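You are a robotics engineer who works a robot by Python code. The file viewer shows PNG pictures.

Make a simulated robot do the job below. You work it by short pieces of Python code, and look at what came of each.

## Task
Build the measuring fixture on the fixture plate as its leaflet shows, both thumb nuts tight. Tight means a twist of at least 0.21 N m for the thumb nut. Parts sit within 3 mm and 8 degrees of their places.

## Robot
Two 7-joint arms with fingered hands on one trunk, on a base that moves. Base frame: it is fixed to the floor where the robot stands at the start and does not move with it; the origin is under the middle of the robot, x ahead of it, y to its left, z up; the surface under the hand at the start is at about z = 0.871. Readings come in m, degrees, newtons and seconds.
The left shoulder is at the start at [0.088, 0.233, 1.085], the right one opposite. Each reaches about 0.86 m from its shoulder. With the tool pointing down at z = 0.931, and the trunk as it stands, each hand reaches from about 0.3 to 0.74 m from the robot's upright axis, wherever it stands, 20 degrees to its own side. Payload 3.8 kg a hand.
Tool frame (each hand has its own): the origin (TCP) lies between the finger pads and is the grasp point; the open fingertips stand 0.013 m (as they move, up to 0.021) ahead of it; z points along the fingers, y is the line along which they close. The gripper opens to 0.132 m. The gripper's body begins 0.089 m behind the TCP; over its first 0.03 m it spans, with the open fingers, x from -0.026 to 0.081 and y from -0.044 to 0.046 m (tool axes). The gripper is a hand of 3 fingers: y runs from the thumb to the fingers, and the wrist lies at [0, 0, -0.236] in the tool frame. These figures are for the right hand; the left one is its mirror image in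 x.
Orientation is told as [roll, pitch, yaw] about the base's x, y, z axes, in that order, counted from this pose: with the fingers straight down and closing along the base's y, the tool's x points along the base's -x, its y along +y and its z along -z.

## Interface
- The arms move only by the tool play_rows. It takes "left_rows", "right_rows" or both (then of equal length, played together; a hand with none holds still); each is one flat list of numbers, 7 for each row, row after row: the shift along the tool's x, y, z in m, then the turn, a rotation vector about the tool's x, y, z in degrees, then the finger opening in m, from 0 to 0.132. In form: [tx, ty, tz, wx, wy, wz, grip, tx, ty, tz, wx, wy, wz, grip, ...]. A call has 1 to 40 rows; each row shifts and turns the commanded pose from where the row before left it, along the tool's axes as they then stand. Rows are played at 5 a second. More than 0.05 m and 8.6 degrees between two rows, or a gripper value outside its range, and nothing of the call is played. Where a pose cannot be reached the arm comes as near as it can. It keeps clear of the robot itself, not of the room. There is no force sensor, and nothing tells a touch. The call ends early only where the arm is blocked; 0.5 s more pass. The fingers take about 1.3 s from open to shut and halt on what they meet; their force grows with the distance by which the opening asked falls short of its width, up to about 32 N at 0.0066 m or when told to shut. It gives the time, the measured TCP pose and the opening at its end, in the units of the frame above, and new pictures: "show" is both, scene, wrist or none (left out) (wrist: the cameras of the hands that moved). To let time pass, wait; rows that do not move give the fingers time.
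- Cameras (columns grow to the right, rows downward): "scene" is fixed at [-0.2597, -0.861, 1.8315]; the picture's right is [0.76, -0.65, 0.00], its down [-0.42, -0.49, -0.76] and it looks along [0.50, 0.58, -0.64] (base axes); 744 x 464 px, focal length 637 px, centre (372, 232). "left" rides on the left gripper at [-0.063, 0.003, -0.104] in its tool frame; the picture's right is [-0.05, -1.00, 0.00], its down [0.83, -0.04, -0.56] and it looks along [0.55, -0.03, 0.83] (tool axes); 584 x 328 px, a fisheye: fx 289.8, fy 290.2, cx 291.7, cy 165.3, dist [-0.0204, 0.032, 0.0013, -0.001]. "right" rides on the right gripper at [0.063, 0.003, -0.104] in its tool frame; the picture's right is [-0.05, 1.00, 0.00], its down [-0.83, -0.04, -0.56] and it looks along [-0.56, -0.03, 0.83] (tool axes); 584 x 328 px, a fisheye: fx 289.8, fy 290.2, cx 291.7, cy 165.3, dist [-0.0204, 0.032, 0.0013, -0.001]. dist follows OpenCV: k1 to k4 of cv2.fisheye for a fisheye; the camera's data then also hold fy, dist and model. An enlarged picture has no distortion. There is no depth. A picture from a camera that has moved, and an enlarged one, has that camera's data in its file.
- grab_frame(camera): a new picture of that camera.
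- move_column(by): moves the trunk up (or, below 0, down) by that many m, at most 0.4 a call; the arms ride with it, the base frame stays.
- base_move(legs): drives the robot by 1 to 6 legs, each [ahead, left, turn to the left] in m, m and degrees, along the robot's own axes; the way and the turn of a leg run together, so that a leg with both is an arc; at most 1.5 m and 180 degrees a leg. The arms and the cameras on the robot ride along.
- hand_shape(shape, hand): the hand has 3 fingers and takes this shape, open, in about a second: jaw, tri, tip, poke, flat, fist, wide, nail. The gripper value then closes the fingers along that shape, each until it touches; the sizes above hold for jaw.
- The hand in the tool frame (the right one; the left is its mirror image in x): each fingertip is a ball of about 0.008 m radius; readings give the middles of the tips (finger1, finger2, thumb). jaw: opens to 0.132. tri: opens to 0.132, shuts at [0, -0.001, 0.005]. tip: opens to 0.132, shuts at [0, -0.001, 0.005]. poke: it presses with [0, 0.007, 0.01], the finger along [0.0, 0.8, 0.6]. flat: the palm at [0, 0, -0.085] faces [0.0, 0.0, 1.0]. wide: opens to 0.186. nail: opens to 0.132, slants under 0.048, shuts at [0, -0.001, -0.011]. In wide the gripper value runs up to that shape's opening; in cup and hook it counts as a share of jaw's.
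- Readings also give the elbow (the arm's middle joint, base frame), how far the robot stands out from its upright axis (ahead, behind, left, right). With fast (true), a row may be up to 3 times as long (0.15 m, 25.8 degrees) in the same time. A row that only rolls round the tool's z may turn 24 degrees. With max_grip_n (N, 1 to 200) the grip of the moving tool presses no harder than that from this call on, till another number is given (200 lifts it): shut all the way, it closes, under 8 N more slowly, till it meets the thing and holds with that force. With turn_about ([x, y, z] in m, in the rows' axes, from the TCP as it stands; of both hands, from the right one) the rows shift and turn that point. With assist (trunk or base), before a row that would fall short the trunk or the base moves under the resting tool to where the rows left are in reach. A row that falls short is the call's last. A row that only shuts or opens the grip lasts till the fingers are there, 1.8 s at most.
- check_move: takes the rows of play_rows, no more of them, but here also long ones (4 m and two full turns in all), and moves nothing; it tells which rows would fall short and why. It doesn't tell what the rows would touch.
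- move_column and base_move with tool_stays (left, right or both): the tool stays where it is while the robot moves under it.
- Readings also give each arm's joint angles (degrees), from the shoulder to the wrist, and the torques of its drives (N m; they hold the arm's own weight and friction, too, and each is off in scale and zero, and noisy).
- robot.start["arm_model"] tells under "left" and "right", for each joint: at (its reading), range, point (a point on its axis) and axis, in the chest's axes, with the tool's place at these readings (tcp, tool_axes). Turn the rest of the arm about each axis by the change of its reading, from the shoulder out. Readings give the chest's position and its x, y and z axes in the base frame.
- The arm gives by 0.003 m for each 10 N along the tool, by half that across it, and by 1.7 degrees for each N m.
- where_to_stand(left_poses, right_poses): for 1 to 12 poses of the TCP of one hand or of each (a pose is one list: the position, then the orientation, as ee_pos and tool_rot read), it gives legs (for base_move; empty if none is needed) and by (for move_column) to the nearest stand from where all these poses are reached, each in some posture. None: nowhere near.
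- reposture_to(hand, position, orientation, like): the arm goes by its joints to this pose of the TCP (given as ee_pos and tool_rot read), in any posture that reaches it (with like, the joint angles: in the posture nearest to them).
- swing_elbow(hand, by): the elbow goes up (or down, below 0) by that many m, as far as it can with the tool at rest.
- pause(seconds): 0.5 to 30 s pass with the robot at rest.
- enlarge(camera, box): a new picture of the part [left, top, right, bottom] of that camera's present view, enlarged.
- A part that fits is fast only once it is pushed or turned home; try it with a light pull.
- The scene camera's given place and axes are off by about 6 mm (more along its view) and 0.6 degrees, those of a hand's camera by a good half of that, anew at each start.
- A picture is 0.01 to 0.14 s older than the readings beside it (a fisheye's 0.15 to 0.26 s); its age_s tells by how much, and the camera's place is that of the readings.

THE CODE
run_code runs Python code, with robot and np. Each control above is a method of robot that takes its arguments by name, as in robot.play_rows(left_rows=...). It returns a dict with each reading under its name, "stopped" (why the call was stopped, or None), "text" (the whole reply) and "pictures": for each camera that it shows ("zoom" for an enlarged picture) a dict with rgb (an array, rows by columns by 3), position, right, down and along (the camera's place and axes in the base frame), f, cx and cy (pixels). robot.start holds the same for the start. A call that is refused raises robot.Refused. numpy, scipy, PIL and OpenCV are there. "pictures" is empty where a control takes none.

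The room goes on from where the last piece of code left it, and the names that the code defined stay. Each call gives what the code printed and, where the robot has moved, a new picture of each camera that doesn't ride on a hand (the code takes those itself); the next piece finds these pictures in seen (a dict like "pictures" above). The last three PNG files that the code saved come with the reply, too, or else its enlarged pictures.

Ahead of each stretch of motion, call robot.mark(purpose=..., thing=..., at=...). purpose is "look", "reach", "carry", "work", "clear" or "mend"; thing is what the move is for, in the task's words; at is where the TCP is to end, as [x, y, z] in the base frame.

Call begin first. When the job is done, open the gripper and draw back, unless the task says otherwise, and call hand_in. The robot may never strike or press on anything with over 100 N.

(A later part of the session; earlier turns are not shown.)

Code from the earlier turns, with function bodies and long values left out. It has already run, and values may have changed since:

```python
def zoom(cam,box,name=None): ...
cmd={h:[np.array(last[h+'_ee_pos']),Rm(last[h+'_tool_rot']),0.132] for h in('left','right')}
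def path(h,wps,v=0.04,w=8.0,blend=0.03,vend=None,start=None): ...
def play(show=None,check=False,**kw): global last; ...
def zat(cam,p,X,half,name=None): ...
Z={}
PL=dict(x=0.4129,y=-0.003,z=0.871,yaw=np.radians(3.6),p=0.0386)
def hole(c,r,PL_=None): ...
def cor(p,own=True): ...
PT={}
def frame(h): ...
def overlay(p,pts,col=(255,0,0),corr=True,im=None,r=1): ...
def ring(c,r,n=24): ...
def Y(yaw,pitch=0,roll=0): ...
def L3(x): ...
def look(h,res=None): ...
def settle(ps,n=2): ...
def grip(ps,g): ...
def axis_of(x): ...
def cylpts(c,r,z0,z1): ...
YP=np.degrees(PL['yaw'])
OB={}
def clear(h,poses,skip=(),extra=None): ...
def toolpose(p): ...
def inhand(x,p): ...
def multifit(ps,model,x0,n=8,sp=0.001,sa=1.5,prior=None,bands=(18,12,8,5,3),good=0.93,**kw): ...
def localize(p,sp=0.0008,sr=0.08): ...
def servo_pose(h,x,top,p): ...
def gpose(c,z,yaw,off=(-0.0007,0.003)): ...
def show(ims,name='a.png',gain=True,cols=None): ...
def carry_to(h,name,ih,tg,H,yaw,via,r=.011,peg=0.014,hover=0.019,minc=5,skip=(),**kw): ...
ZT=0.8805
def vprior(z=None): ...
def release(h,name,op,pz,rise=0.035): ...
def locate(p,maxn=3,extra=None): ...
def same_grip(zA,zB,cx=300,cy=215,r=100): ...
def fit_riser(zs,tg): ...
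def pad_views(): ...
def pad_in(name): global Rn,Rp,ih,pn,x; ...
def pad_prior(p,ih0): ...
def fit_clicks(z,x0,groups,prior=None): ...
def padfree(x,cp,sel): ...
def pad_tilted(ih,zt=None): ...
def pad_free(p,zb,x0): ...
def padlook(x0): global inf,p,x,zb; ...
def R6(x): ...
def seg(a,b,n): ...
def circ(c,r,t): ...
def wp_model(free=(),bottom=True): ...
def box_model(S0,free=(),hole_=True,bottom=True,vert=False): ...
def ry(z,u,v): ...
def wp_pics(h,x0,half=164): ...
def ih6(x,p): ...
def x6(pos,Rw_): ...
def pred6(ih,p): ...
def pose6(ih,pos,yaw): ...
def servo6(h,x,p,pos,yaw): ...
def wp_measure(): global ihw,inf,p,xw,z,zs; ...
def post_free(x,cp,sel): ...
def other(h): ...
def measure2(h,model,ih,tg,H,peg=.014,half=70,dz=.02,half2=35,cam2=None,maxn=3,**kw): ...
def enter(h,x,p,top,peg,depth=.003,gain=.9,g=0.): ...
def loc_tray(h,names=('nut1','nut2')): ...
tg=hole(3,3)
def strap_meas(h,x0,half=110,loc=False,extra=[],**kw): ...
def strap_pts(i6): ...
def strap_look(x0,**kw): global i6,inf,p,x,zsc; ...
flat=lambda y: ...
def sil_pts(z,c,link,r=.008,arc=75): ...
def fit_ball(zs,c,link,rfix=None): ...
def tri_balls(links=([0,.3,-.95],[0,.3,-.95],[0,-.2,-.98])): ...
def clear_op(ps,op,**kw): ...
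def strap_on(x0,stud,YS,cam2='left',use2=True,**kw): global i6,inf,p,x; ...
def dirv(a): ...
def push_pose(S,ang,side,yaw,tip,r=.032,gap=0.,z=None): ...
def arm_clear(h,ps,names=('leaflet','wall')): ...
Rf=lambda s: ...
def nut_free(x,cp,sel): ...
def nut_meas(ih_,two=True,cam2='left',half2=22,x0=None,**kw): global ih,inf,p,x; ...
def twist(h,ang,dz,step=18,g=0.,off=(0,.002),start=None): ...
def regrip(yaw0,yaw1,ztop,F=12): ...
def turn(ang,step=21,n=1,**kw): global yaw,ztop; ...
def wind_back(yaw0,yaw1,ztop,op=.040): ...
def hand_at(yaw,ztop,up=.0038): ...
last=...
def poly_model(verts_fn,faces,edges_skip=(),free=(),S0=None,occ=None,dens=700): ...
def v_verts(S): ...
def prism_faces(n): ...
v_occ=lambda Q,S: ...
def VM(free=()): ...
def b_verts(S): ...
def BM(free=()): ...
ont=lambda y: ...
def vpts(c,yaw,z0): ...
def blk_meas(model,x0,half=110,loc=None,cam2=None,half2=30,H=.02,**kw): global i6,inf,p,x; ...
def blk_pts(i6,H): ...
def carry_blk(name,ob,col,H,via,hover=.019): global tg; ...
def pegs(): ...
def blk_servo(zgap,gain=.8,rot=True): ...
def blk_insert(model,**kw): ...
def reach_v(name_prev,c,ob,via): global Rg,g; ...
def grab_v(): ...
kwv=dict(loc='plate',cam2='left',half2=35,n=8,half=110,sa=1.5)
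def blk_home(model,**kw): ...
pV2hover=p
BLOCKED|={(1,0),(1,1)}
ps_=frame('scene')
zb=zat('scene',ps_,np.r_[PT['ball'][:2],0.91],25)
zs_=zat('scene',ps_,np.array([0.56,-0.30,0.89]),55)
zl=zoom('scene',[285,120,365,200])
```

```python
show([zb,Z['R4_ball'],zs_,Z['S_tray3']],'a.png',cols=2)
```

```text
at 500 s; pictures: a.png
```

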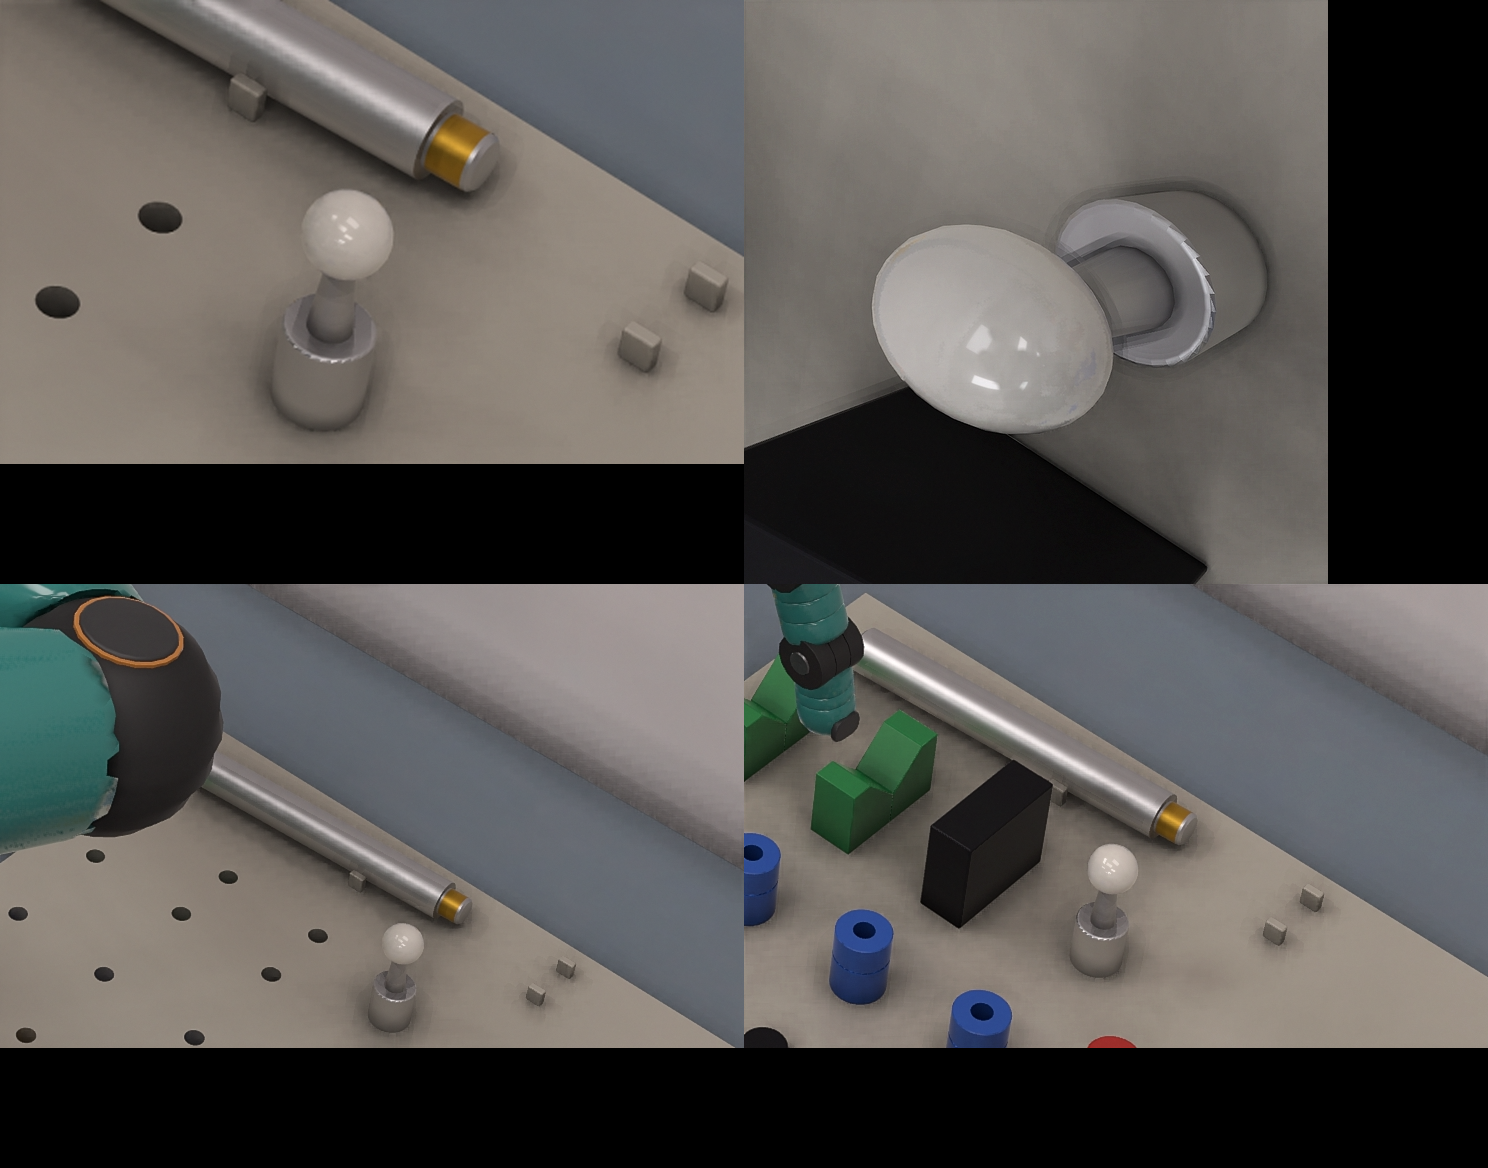

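```python
BS=dict(H=.0506,rb=.008,rc=.009,hc=.021,rs=.004)
def ball_model(free=(),S0=None,stem=True,bottom=True):
    def model(x,cp,sel):
        S=dict(S0 or BS)
        for i,k in enumerate(free): S[k]=x[5+i]
        H,rb,rc,hc,rs=[S[k] for k in('H','rb','rc','hc','rs')]
        R=axis_of(x);c=R.T@(cp-x[:3]);first=sel is None
        if first: sel=[np.arctan2(c[1],c[0]),np.hypot(c[0],c[1]),c/np.linalg.norm(c),np.linalg.norm(c),None]
        a0,d,u,D,keep=sel;X=[];T=[]
        e1=np.cross(u,[0,0,1.]);e1/=np.linalg.norm(e1);e2=np.cross(u,e1);t=np.linspace(0,2*np.pi,48,endpoint=False)
        X.append(u*rb*rb/D+rb*np.sqrt(1-(rb/D)**2)*(np.cos(t)[:,None]*e1+np.sin(t)[:,None]*e2));T.append(-np.sin(t)[:,None]*e1+np.cos(t)[:,None]*e2)
        al=np.arccos(min(rc/d,.95))
        t=np.linspace(al+.1,2*np.pi-al-.1,20)+a0;X.append(np.stack([rc*np.cos(t),rc*np.sin(t),hc-H+0*t],1));T.append(np.stack([-np.sin(t),np.cos(t),0*t],1))
        t=np.linspace(-al,al,20)*.9+a0;X.append(np.stack([(rc-.0003)*np.cos(t),(rc-.0003)*np.sin(t),hc-H+0*t],1));T.append(np.stack([-np.sin(t),np.cos(t),0*t],1))
        if bottom: X.append(np.stack([rc*np.cos(t),rc*np.sin(t),-H+0*t],1));T.append(np.stack([-np.sin(t),np.cos(t),0*t],1))
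        for h0,h1,r in [(-H,hc-H,rc)]+([(hc-H,-rb,rs)] if stem else []):
            al=np.arccos(min(r/d,0.95));hh=np.linspace(h0,h1,14)[1:-1]
            for t in(a0-al,a0+al): X.append(np.stack([r*np.cos(t)+0*hh,r*np.sin(t)+0*hh,hh],1));T.append(np.tile([0,0,1.],(len(hh),1)))
        X=np.vstack(X);T=np.vstack(T)
        if first:
            v=X-c;v/=np.linalg.norm(v,axis=1,keepdims=True);dist=np.linalg.norm(np.cross(-c,v),axis=1);keep=dist>rb+.0008;keep[:48]=True
            # hidden by the stem
            n=np.cross(v,[0,0,1.]);n/=np.linalg.norm(n,axis=1,keepdims=True);ds=abs((n*X).sum(1));far=(X[:,:2]@c[:2])<0
            keep&=~((ds<rs+.0006)&far&(np.arange(len(X))>=48)&(np.arange(len(X))<68));sel[4]=keep
        return X[keep]@R.T+x[:3],T[keep]@R.T,sel
    return model
fr=('H','rb','rc','hc','rs')
x0=np.r_[PT['ball'],0,0,[BS[k] for k in fr]]
xb,infb=multifit([zb,Z['R4_ball']],ball_model(fr),x0,prior=lambda y:np.array([y[3]/1e-4,y[4]/1e-4,(y[2]-y[5]-ZT)/3e-4]),n=6,sp=.0005,sa=0,bands=(20,14,8,5,3))
print(np.round(xb*1e3,2),infb['inl'],infb['med'],infb['n']);show(infb['ims'])
```

```text
[ 494.02 -380.76  930.2     0.01   -0.     49.78    9.49    9.98   21.06    4.8 ] 0.78 0.53 271
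at 500 s; pictures: a.png
```

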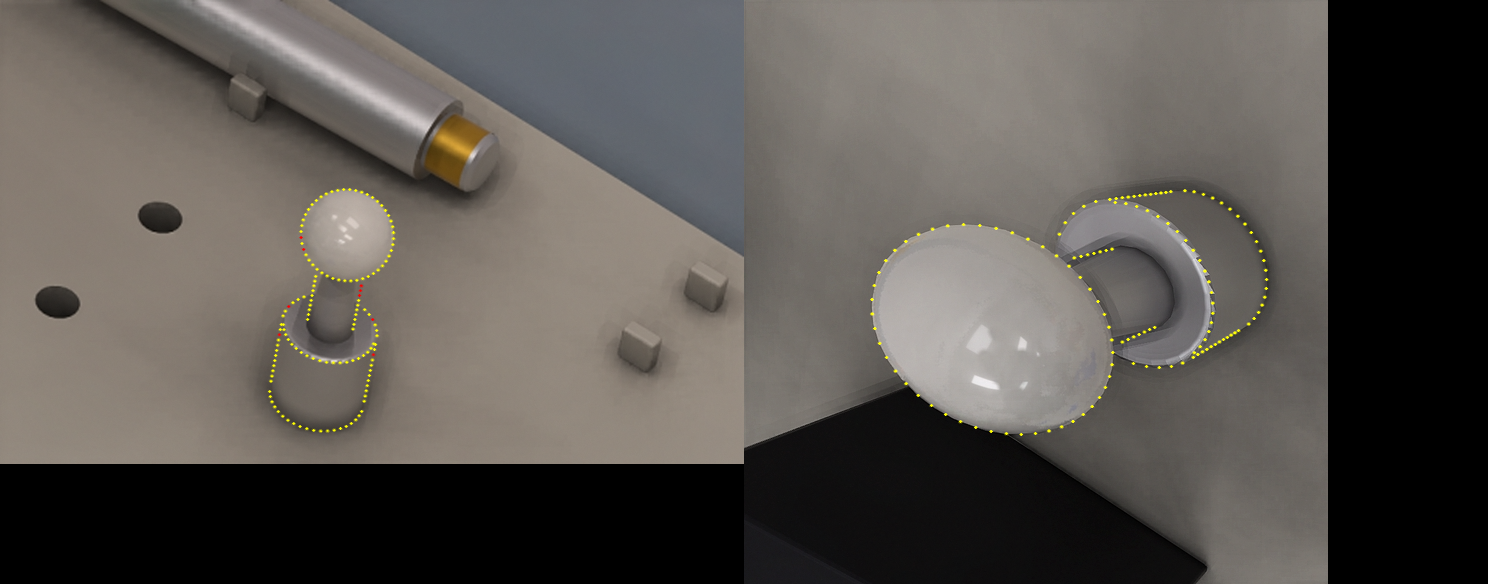

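```python
BS.update(H=.0498,rb=.0095,rc=.010,hc=.0212,rs=.0046);PT['ball']=xb[:3].copy()
OB['ball']=np.vstack([cylpts(xb,.01,ZT,ZT+.0212),cylpts(xb,.0046,ZT+.02,ZT+.042),cylpts(xb,.0095,ZT+.045,ZT+.055),cylpts(xb,.005,ZT+.055,ZT+.0595)])
h='right';YB=135.
g,Rg=gpose(xb,ZT+.0183,YB)
upw=(cmd[h][0]+[0,0,.047],None,.032,.025)
via=[(np.array([0.385,-0.13,0.985]),Y(170)),(np.array([0.46,-0.33,0.99]),Rg)]
ps=path(h,[upw]+[(a,b,None) for a,b in via]+[(g+[0,0,.075],Rg,.034),(g+[0,0,.035],Rg,.034,.02)],start=(cmd[h][0]+[0,0,.002],cmd[h][1],.032))
print(len(ps),clear(h,ps[1:],skip=('tray',)),clear(h,[(g+[0,0,s],Rg,.034) for s in(.03,.02,.01,0)],skip=('tray',)),clear(h,[(g,Rg,.0145)],skip=('tray',)))
tgB=hole(3,0);gp,Rp=gpose(tgB,PL['z']+.0183,YB);print(tgB,clear(h,[(gp,Rp,.034)],skip=('plate',)))
print(play(check=True,right=ps+[(g,Rg,.034)])[:300])
```

```text
15 (7.0, 'ball', 13) (6.4, 'ball', 3) (-1.4, 'ball', 0)
[ 0.3543 -0.1135  0.8867] (16.6, 'wp', 0)
every row is in reach
right fingertips at the last pose, as now bent (base frame): [[0.495, -0.399, 0.895], [0.478, -0.382, 0.895], [0.509, -0.367, 0.897]]
at 500 s; pictures: scene
```

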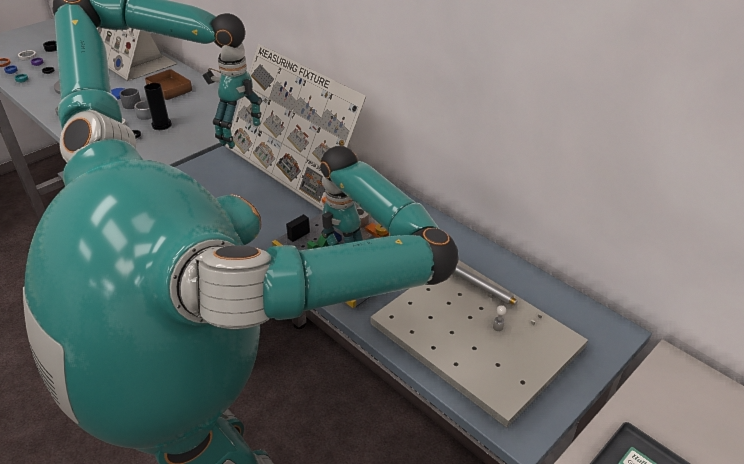

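```python
up=release(h,'V-block',.032,cmd[h][0][2]+.0015,rise=.045)
ps=path(h,[up]+[(a,b,None) for a,b in via]+[(g+[0,0,.075],Rg,.034),(g+[0,0,.033],Rg,.034,.02)])
tx=play(check=True,right=ps);assert tx.startswith('every')
robot.mark(purpose='reach',thing='ball post',at=L3(g));play(right=settle(ps,2))
p=look(h);pBh=p;z=zat(h,p,xb[:3]-[0,0,.022],85)
x,inf=multifit(z,ball_model(),np.r_[xb[:3],0,0],prior=vprior(),n=8,sp=.0015,sa=0);ih=inhand(x,p)
print(x[:3],inf['inl'],inf['med'],inf['n'],np.round(ih[0]*1e3,1),np.round((toolpose(p)[0]-cmd[h][0])*1e3,1))
zsh1=zat(h,p,np.array([0.5667,-0.355,0.89]),60);Z['RB_sh']=zsh1
show([inf['ims'][0],p],cols=2)
```

```text
right t 501.3 pos [0.3748, -0.0372, 0.9083] err mm [-0.7  1.5  0.1] rot [1.4, -1.0, -176.2] open 0.0324 q [80.8, 36.7, -67.2, 109.2, -99.1, 95.3, -6.7]
right t 504.9 pos [0.5007, -0.3782, 0.9319] err mm [4.1 0.9 0.1] rot [0.1, 0.1, 135.4] open 0.0343 q [68.8, 72.5, -56.5, 86.8, -92.1, 89.2, -16.4]
[ 0.4931 -0.3787  0.9291] 0.68 0.78 133 [-3.9  6.3  1.7] [ 3.7  2.2 -0.9]
at 505 s; pictures: scene, a.png
```

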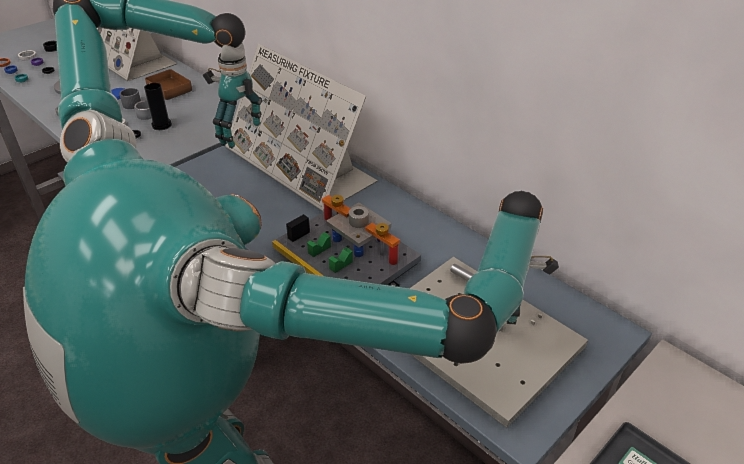

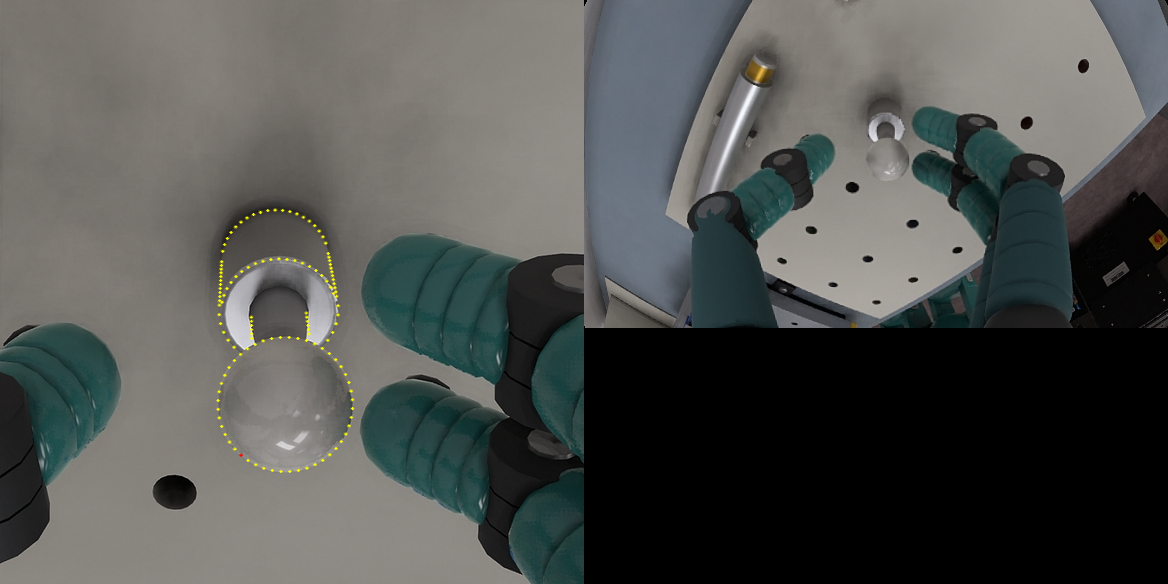

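```python
print(localize(p) if False else '')
p=loc_tray(h,());pBh=p
z=zat(h,p,xb[:3]-[0,0,.022],60)
fr=('H','rb','rc','hc','rs')
x,inf=multifit(z,ball_model(fr),np.r_[x[:3],0,0,[BS[k] for k in fr]],prior=lambda y:np.array([y[3]/1e-3,y[4]/1e-3,(y[2]-y[5]-ZT)/3e-4,(y[5]-.0498)/5e-4]),n=6,sp=.0005,sa=0)
print(np.round(x*1e3,2),inf['inl'],inf['med'],inf['n'],np.round(inhand(x,p)[0]*1e3,1));show([inf['ims'][0],z])
```

```text
thr1 off mm [0.55 1.4 ] r 4.81
thr2 off mm [0.5  1.47] r 4.81
thr3 off mm [0.42 1.6 ] r 4.82
(3, 0.41, array([ 1.3, -0.8, -0.8]), array([-0.01,  0.02, -0.03])) tcp-cmd [ 3.5  0.6 -0.7]
[ 493.24 -380.58  929.9    -0.37    0.56   49.44    9.51   10.05   20.05    4.7 ] 0.75 0.41 134 [-3.5  6.3  1.2]
at 505 s; pictures: a.png
```

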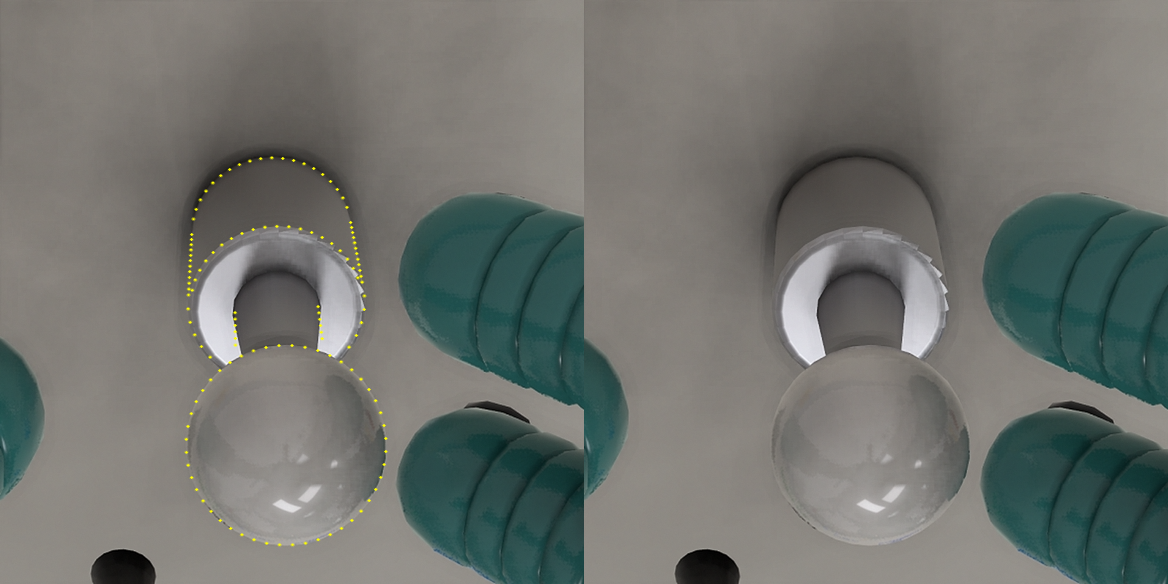

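```python
BS.update(H=.0495,rb=.0095,rc=.010,hc=.0201,rs=.0047);xb=x[:5].copy()
Z['RB_sh1']=zat(h,p,np.array([0.5667,-0.345,0.89]),55);Z['RB_sh2']=zat(h,p,np.array([0.56,-0.28,0.89]),80)
t,R=toolpose(p);ih=inhand(x,p);Rg=cmd[h][1]
g2=cmd[h][0]+R@(ih[0]-[-.0007,.003,-(.0495-.0185)])
print(np.round((g2-cmd[h][0])*1e3,1))
ps=path(h,[(g2+[0,0,.02],Rg,.034,.012),(g2,Rg,.032,.010)]);ps=grip(settle(ps,1),0.)
play(right=settle(ps,2),max_grip_n=15)
p=look(h);z=zat(h,p,xb[:3]-[0,0,.022],110)
x,inf=multifit(z,ball_model(),np.r_[xb[:3],0,0],n=8,sp=.0012,sa=1);ih=inhand(x,p)
print(x[:3],np.degrees(x[3:5]),inf['inl'],inf['med'],inf['n'],np.round(ih[0]*1e3,1),np.round(ih[1],3),np.round((toolpose(p)[0]-cmd[h][0])*1e3,1),last['right_fingertips']);show([inf['ims'][0],Z['RB_sh2']])
```

```text
[ -4.4  -0.4 -32.2]
right t 507.7 pos [0.4929, -0.3791, 0.8995] err mm [ 0.6  0.5 -0.1] rot [0.1, 0.1, 135.3] open 0.0108 q [65.5, 72.1, -57.3, 87.7, -93.7, 85.6, -16.0]
[ 0.4917 -0.3803  0.9292] [-0.1785 -1.565 ] 0.81 0.55 95 [ -0.9   1.8 -30.9] [-0.021  0.021 -1.   ] [ 1.2 -0.1 -1.4] [[0.0126, 0.0123, 0.0048], [-0.0123, 0.0107, 0.0053], [-0.0002, -0.0154, 0.0035]]
at 508 s; pictures: scene, a.png
```

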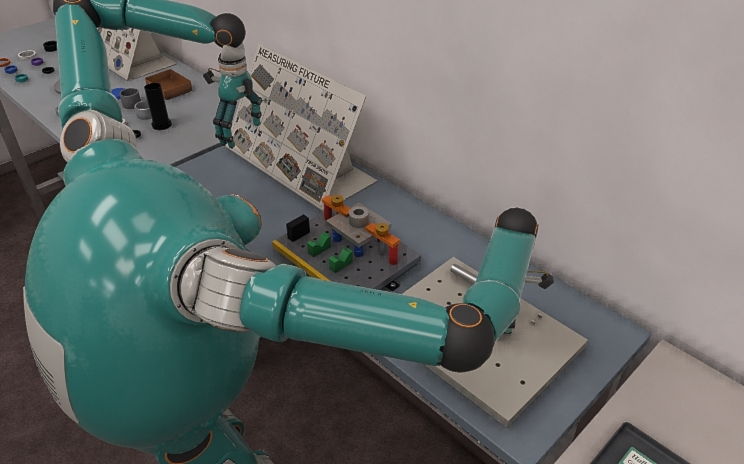

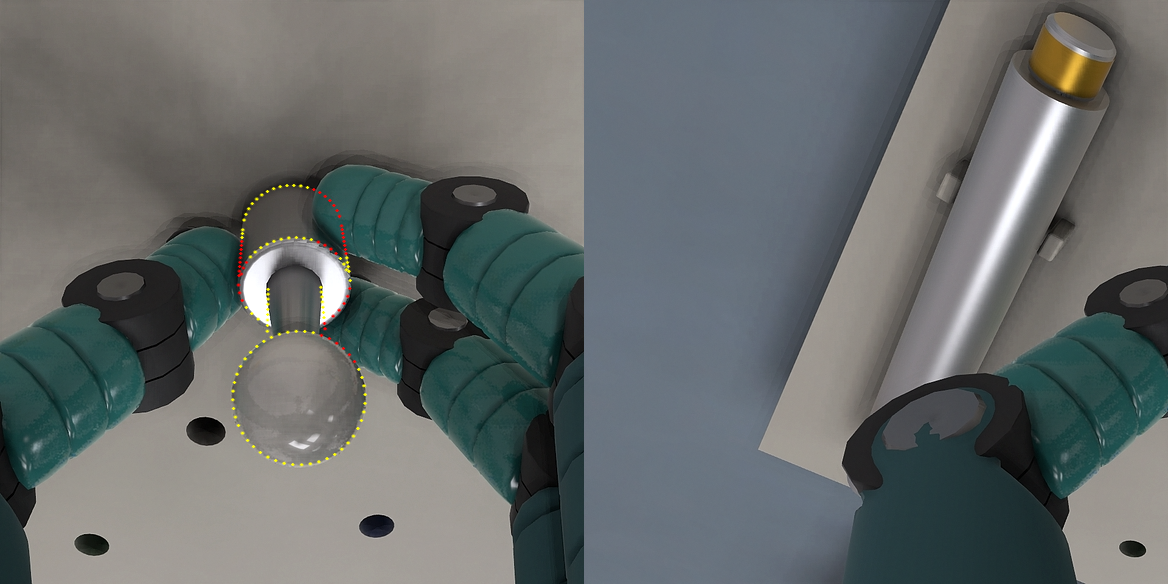

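```python
tg=tgB;HB=.0495
a_=ih[1]*.4+np.array([0,0,-1.])*.6;a_/=np.linalg.norm(a_);ih=(ih[0]+(a_-ih[1])*.025,a_)
carry_to(h,'ball post',ih,tg,HB,YB,[(np.array([0.455,-0.31,0.965]),None),(np.array([0.375,-0.165,0.965]),None)],r=.010,hover=.0185,skip=('ball','plate'))
p,x,ih,inf=measure2(h,ball_model(),ih,tg,HB,half=110,dz=.025,half2=28,n=8)
```

```text
15 (19.1, 'tray', 0) every row is in reach
right fingertips at the last pose, as 
right t 511.4 pos [0.3572, -0.1136, 0.9246] err mm [ 1.8 -0.8  0.8] rot [0.6, -0.7, 135.4] open 0.0114 q [76.0, 51.0, -62.4, 121.6, -96.3, 95.0, 39.3]
loc (7, 0.26) (42, 0.34) | fit 0.65 0.67 163 tilt [ 1.26 -1.72] 
 base-hole mm [ 2.46 -0.51 19.61] pegtip [ 2.88 -0.21  5.62] tcp-cmd [ 1.59 -0.01 -0.32] ih [ -0.    3.2 -32.3] [-0.018  0.049 -0.999]
at 511 s; pictures: scene, a.png
```

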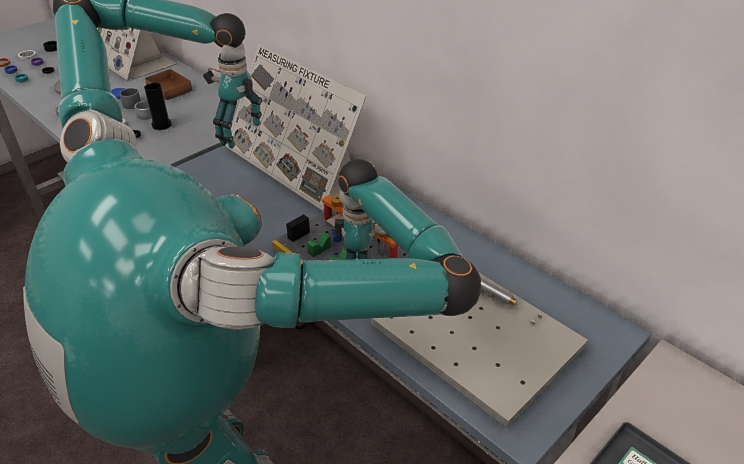

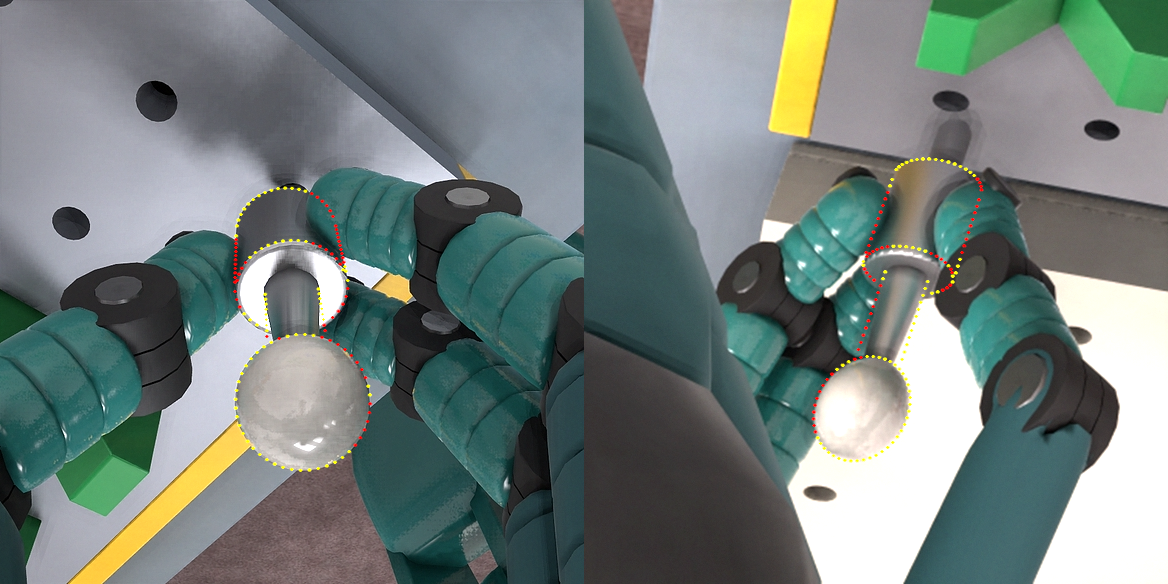

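```python
BS.update(rs2=.0036,rt=.009,rp=.004)
def ball_model(free=(),S0=None,peg=True):
    def model(x,cp,sel):
        S=dict(S0 or BS)
        for i,k in enumerate(free): S[k]=x[5+i]
        H,rb,rc,hc,rs,rs2,rt,rp=[S[k] for k in('H','rb','rc','hc','rs','rs2','rt','rp')]
        R=axis_of(x);c=R.T@(cp-x[:3]);first=sel is None
        if first: sel=[np.arctan2(c[1],c[0]),np.hypot(c[0],c[1]),c/np.linalg.norm(c),np.linalg.norm(c),None,(x[2]-H-PL['z'])]
        a0,d,u,D,keep,gap=sel;X=[];T=[]
        e1=np.cross(u,[0,0,1.]);e1/=np.linalg.norm(e1);e2=np.cross(u,e1);t=np.linspace(0,2*np.pi,48,endpoint=False)
        X.append(u*rb*rb/D+rb*np.sqrt(1-(rb/D)**2)*(np.cos(t)[:,None]*e1+np.sin(t)[:,None]*e2));T.append(-np.sin(t)[:,None]*e1+np.cos(t)[:,None]*e2)
        al=np.arccos(min(rc/d,.95));C=lambda r,z,t:(X.append(np.stack([r*np.cos(t),r*np.sin(t),z+0*t],1)),T.append(np.stack([-np.sin(t),np.cos(t),0*t],1)))
        C(rt,hc+.001-H,np.linspace(al+.1,2*np.pi-al-.1,20)+a0)
        t=np.linspace(-al,al,20)*.9+a0;C(rt,hc+.001-H,t);C(rc-.0003,-H,t)
        L=[(-H,hc-H,rc,rc),(hc-H+.002,-rb,rs,rs2)]
        if peg and d>.2 and gap>.008: L.append((-H-min(.0125,gap-.001),-H-.006,rp,rp))
        for h0,h1,r0,r1 in L:
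            hh=np.linspace(h0,h1,14)[1:-1];r=np.linspace(r0,r1,14)[1:-1];al=np.arccos(min(r0/d,0.95))
            for t in(a0-al,a0+al): X.append(np.stack([r*np.cos(t),r*np.sin(t),hh],1));T.append(np.tile([0,0,1.],(len(hh),1)))
        X=np.vstack(X);T=np.vstack(T)
        if first:
            v=X-c;v/=np.linalg.norm(v,axis=1,keepdims=True);dist=np.linalg.norm(np.cross(-c,v),axis=1);keep=dist>rb+.0008;keep[:48]=True
            n=np.cross(v,[0,0,1.]);n/=np.linalg.norm(n,axis=1,keepdims=True);ds=abs((n*X).sum(1));far=(X[:,:2]@c[:2])<0
            keep&=~((ds<rs+.0006)&far&(np.arange(len(X))>=48)&(np.arange(len(X))<68));sel[4]=keep
        return X[keep]@R.T+x[:3],T[keep]@R.T,sel
    return model
zs2=inf['z'];fr=('H','rb','hc','rs','rs2','rt','rp')
x2,inf2=multifit(zs2,ball_model(fr),np.r_[x[:5],[BS[k] for k in fr]],prior=lambda y:(y[5:]-[BS[k] for k in fr])/np.array([3e-4,3e-4,5e-4,5e-4,8e-4,3e-4,3e-4]),n=12,sp=.0005,sa=1,bands=(12,8,5,3))
a=axis_of(x2)[:,2];print(np.round(x2*1e3,2),np.degrees(x2[3:5]),inf2['inl'],inf2['med'],inf2['n'],np.round((x2[:3]-a*(x2[5]+.014)-tg)*1e3,2));show(inf2['ims'])
```

```text
[ 355.36 -115.09  955.88   19.9   -29.8    49.91    9.44   21.01    4.93    2.97    9.03    3.93] [ 1.1401 -1.7073] 0.87 0.34 202 [ 2.95 -0.34  5.29]
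at 511 s; pictures: a.png
```

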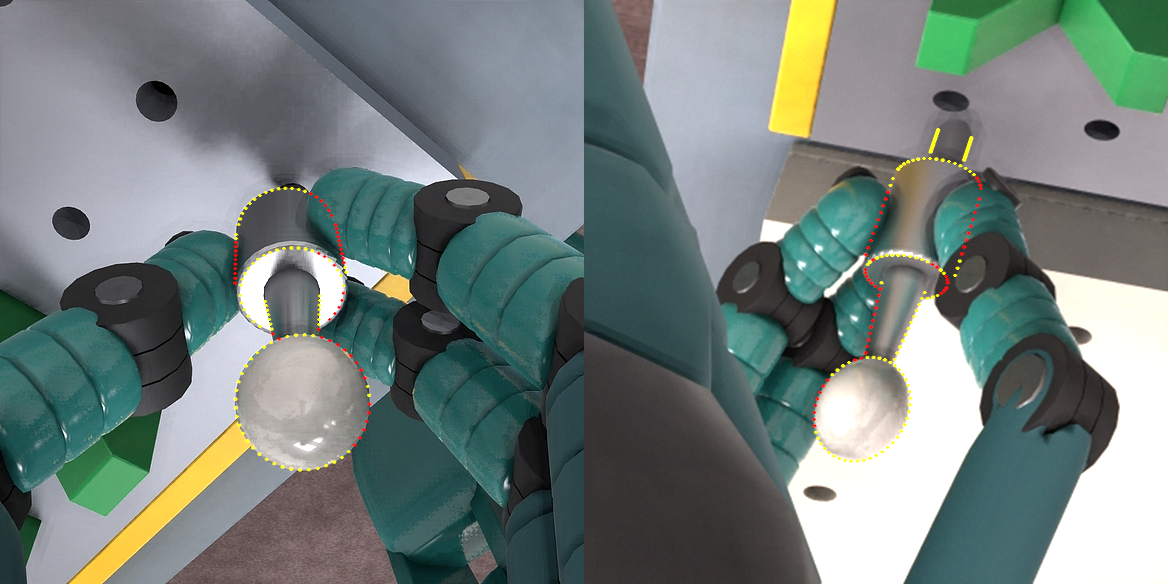

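```python
BS.update(H=.05,rb=.00945,hc=.021,rs=.00493,rs2=.003,rt=.009,rp=.00395);HB=.05
x=x2[:5].copy();ih=inhand(x,p)
pn,Rn=servo_pose(h,x,tg+[0,0,HB+.014+.0016],p);c=cmd[h][0];pn[:2]=c[:2]+(pn-c)[:2]*.9
print(np.round((pn-c)*1e3,2))
robot.mark(purpose='work',thing='ball post',at=L3(pn-[0,0,.0156]))
play(right=settle([(c+(pn-c)*.6,Rn,0.),(pn,Rn,0.)],2))
kwb=dict(half=110,dz=.028,half2=28,n=10,bands=(14,9,5,3),good=.86)
p,x,ih,inf=measure2(h,ball_model(),ih,tg,HB,**kwb)
```

```text
[-1.82  0.87 -3.63]
right t 512.3 pos [0.3538, -0.1135, 0.9192] err mm [ 0.2 -1.6 -1. ] rot [2.6, -1.0, 135.3] open 0.0114 q [76.2, 49.9, -63.1, 120.1, -95.3, 96.0, 39.1]
loc (5, 0.23) (13, 0.39) | fit 0.48 0.85 201 tilt [0.  0.1] 
 base-hole mm [-0.02 -0.59 15.29] pegtip [-0.04 -0.59  1.29] tcp-cmd [ 1.39 -0.46 -0.78] ih [  0.2   3.2 -32.5] [-0.017  0.047 -0.999]
at 512 s; pictures: scene, a.png
```

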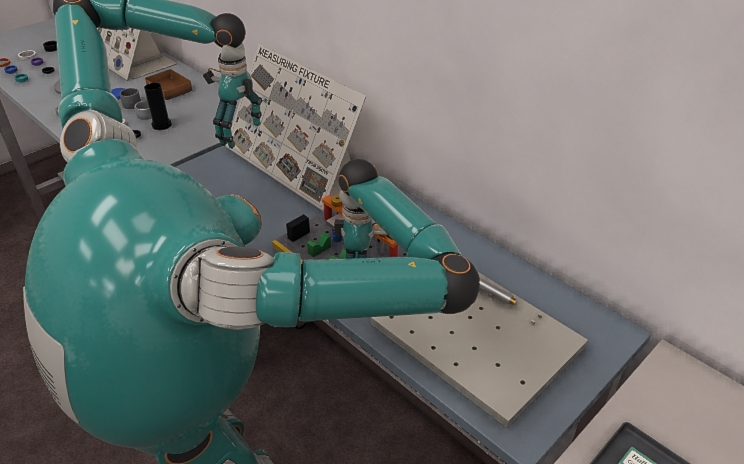

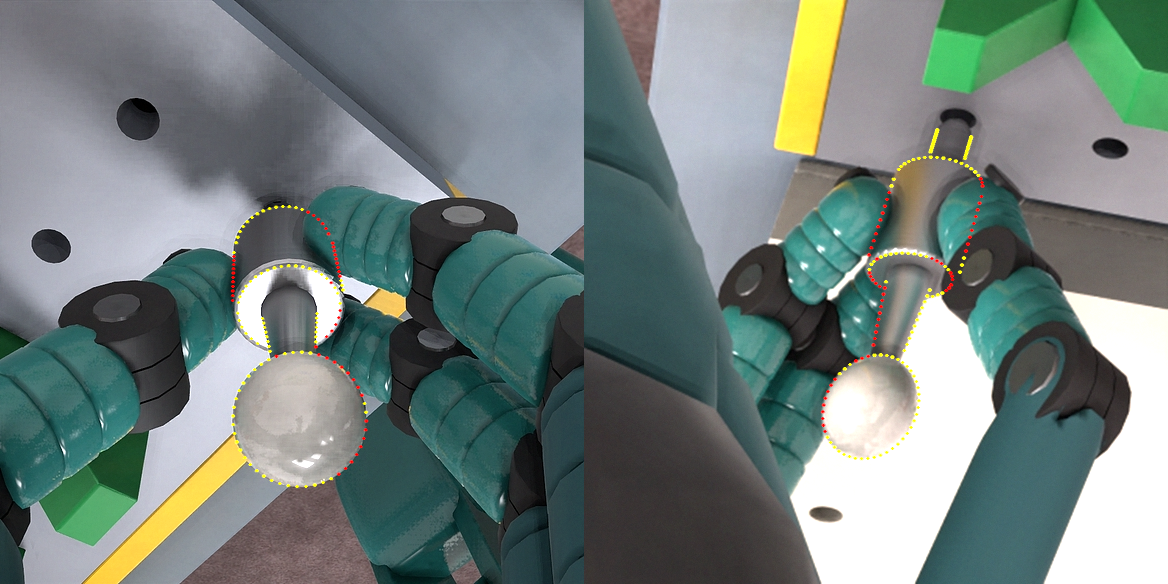

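```python
p,x,ih,inf=measure2(h,ball_model(),ih,tg,HB,**kwb)
pl_=frame('left');locate(pl_,2);zz=zat('left',pl_,tg+[0,0,.006],12)
a=axis_of(x)[:,2];im=overlay(zz,ring(tg,.0042,30),(0,255,0));im=overlay(zz,ring(x[:3]-a*(HB+.014),.0035,30),(255,0,0),im=im)
show(inf['ims']+[zz,im],cols=2)
```

```text
loc (10, 0.24) (20, 0.36) | fit 0.46 0.85 203 tilt [-0.    0.07] 
 base-hole mm [-0.01 -0.59 15.25] pegtip [-0.03 -0.59  1.25] tcp-cmd [ 1.39 -0.47 -0.78] ih [  0.1   3.2 -32.5] [-0.017  0.047 -0.999]
at 512 s; pictures: a.png
```

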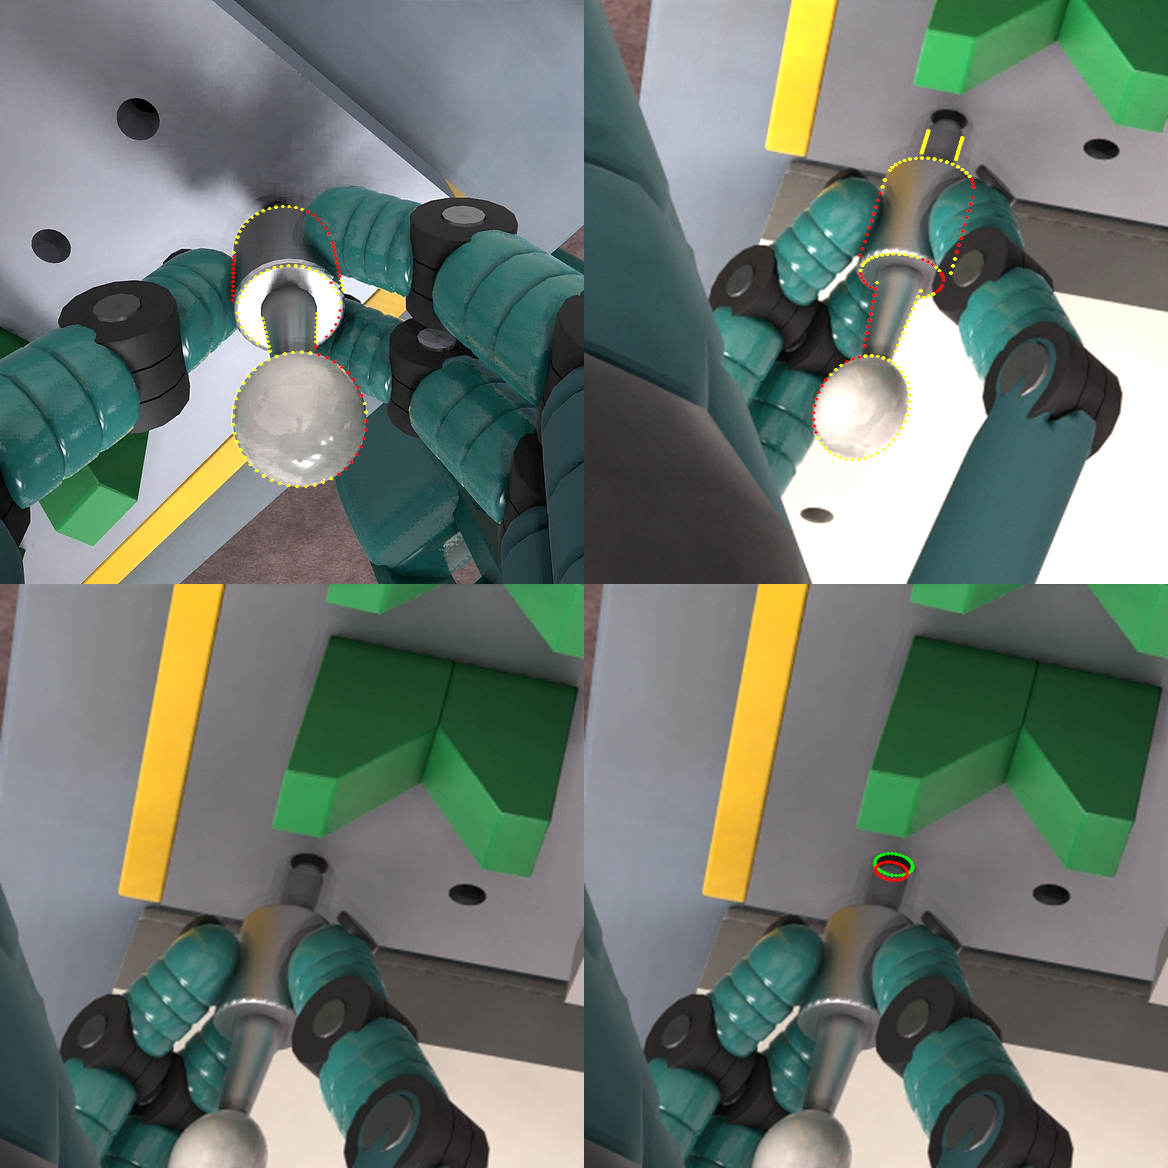

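```python
c=cmd[h][0]+[.0002,.0005,0];Rn=cmd[h][1]
play(right=settle([(c,Rn,0.),(c-[0,0,.0015],Rn,0.),(c-[0,0,.005],Rn,0.)],2))
p,x,ih,inf=measure2(h,ball_model(),ih,tg,HB,**kwb)
a=axis_of(x)[:,2];b=x[:3]-a*HB;rem=b[2]-tg[2]
if rem<.012 and inf['inl']>.7 and np.degrees(np.hypot(x[3],x[4]))<2.5:
    c=cmd[h][0]+np.r_[(tg-b)[:2]*.5,0]
    play(right=settle([(c-[0,0,d],Rn,0.) for d in(.003,.007,rem,rem+.0018)],2));p,x,ih,inf=measure2(h,ball_model(),ih,tg,HB,**kwb)
```

```text
right t 513.4 pos [0.3529, -0.1113, 0.9149] err mm [-0.9  0.1 -0.3] rot [2.6, -1.0, 135.3] open 0.0114 q [75.8, 49.6, -63.6, 120.0, -96.1, 95.6, 39.2]
loc (5, 0.45) (11, 0.27) | fit 0.39 0.9 191 tilt [-0.06 -0.72] 
 base-hole mm [-0.51  0.14 10.19] pegtip [-0.33  0.12 -3.81] tcp-cmd [ 0.45 -0.19 -0.89] ih [ -0.1   3.5 -32.5] [-0.026  0.057 -0.998]
right t 514.7 pos [0.3541, -0.1112, 0.905] err mm [0.  0.3 1.8] rot [2.6, -1.0, 135.3] open 0.0117 q [74.8, 49.2, -64.3, 119.6, -97.5, 94.9, 38.8]
loc (7, 0.35) (7, 0.32) | fit 0.47 0.8 191 tilt [-0.16  0.14] 
 base-hole mm [-0.51  0.5  -0.  ] pegtip [ -0.54   0.46 -14.  ] tcp-cmd [0.42 0.11 0.57] ih [  0.    3.  -32.9] [-0.019  0.044 -0.999]
at 515 s; pictures: scene, a.png
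```

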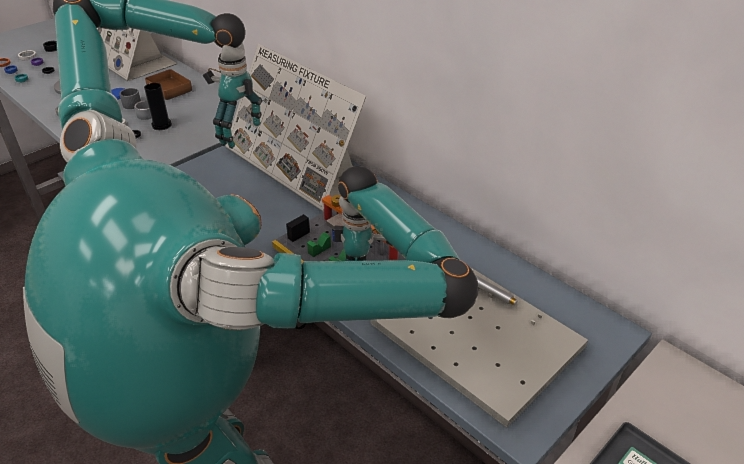

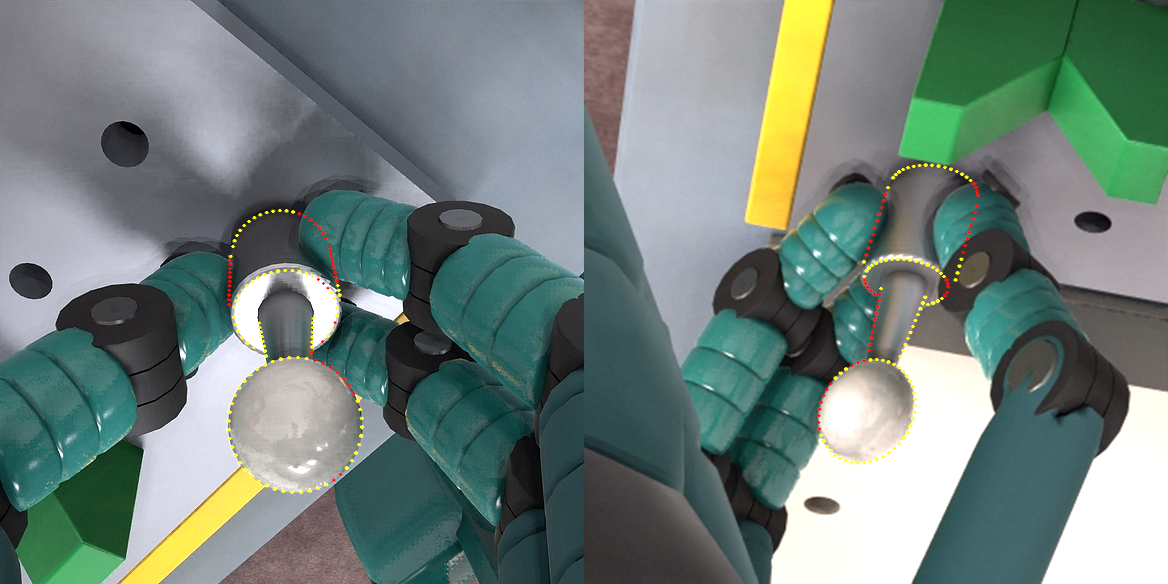

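```python
OB['ball']=np.vstack([cylpts(tgB,.01,PL['z'],PL['z']+.022),cylpts(tgB,.0046,PL['z']+.02,PL['z']+.042),cylpts(tgB,.0095,PL['z']+.045,PL['z']+.055),cylpts(tgB,.005,PL['z']+.055,PL['z']+.0595)]);BLOCKED|={(3,0)}
SS=dict(L1=.155,L2=.168,r=.010,r2=.0075,ch=.001)
def sh_axis(x): return np.array([np.cos(x[3])*np.cos(x[4]),np.sin(x[3])*np.cos(x[4]),np.sin(x[4])])
def shaft_model(free=(),S0=None,ns=40):
    def model(x,cp,sel):
        S=dict(S0 or SS)
        for i,k in enumerate(free): S[k]=x[5+i]
        L1,L2,r,r2,ch=[S[k] for k in('L1','L2','r','r2','ch')]
        a=sh_axis(x);e1=np.cross([0,0,1.],a);e1/=np.linalg.norm(e1);e2=np.cross(a,e1);R=np.stack([e1,e2,a],1);c=R.T@(cp-x[:3])
        if sel is None: sel=(np.arctan2(c[1],c[0]),np.hypot(c[0],c[1]),c[2]<0,c[2]>L1,c[2]>L2)
        a0,d,s0,s1,s2=sel;X=[];T=[]
        C=lambda r,z,t:(X.append(np.stack([r*np.cos(t),r*np.sin(t),z+0*t],1)),T.append(np.stack([-np.sin(t),np.cos(t),0*t],1)))
        al=np.arccos(r/d);near=np.linspace(-al,al,24)*.9+a0;far=np.linspace(al+.2,2*np.pi-al-.2,24)+a0
        if s0: C(r-ch,0,near);C(r-ch,0,far)
        else: C(r,ch,near) if abs(c[2])>d else C(r-ch,0,near)
        C(r,L1,near)
        if s2: C(r2-ch,L2,near);C(r2-ch,L2,far)
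        elif c[2]>L1-.06: C(r2,L2-ch,near)
        for h0,h1,rr,n in[(0,L1,r,ns)]+([(L1+.003,L2-ch,r2,8)] if s1 else []):
            hh=np.linspace(h0,h1,n+2)[1:-1];al=np.arccos(rr/d)
            for t in(a0-al,a0+al): X.append(np.stack([rr*np.cos(t)+0*hh,rr*np.sin(t)+0*hh,hh],1));T.append(np.tile([0,0,1.],(len(hh),1)))
        return np.vstack(X)@R.T+x[:3],np.vstack(T)@R.T,sel
    return model
pl_=frame('left');locate(pl_,2);zl_=zat('left',pl_,np.array([.56,-.22,.89]),30)
xs0=np.r_[.5565,-.199,ZT+.01,np.radians(-86.4),0]
V=[Z['RB_sh2'],Z['S_tray3'],pV2hover,zl_]
show([overlay(v,shaft_model()(xs0,cor(v)['position'],None)[0]) for v in V],cols=2)
```

```text
at 515 s; pictures: a.png
```

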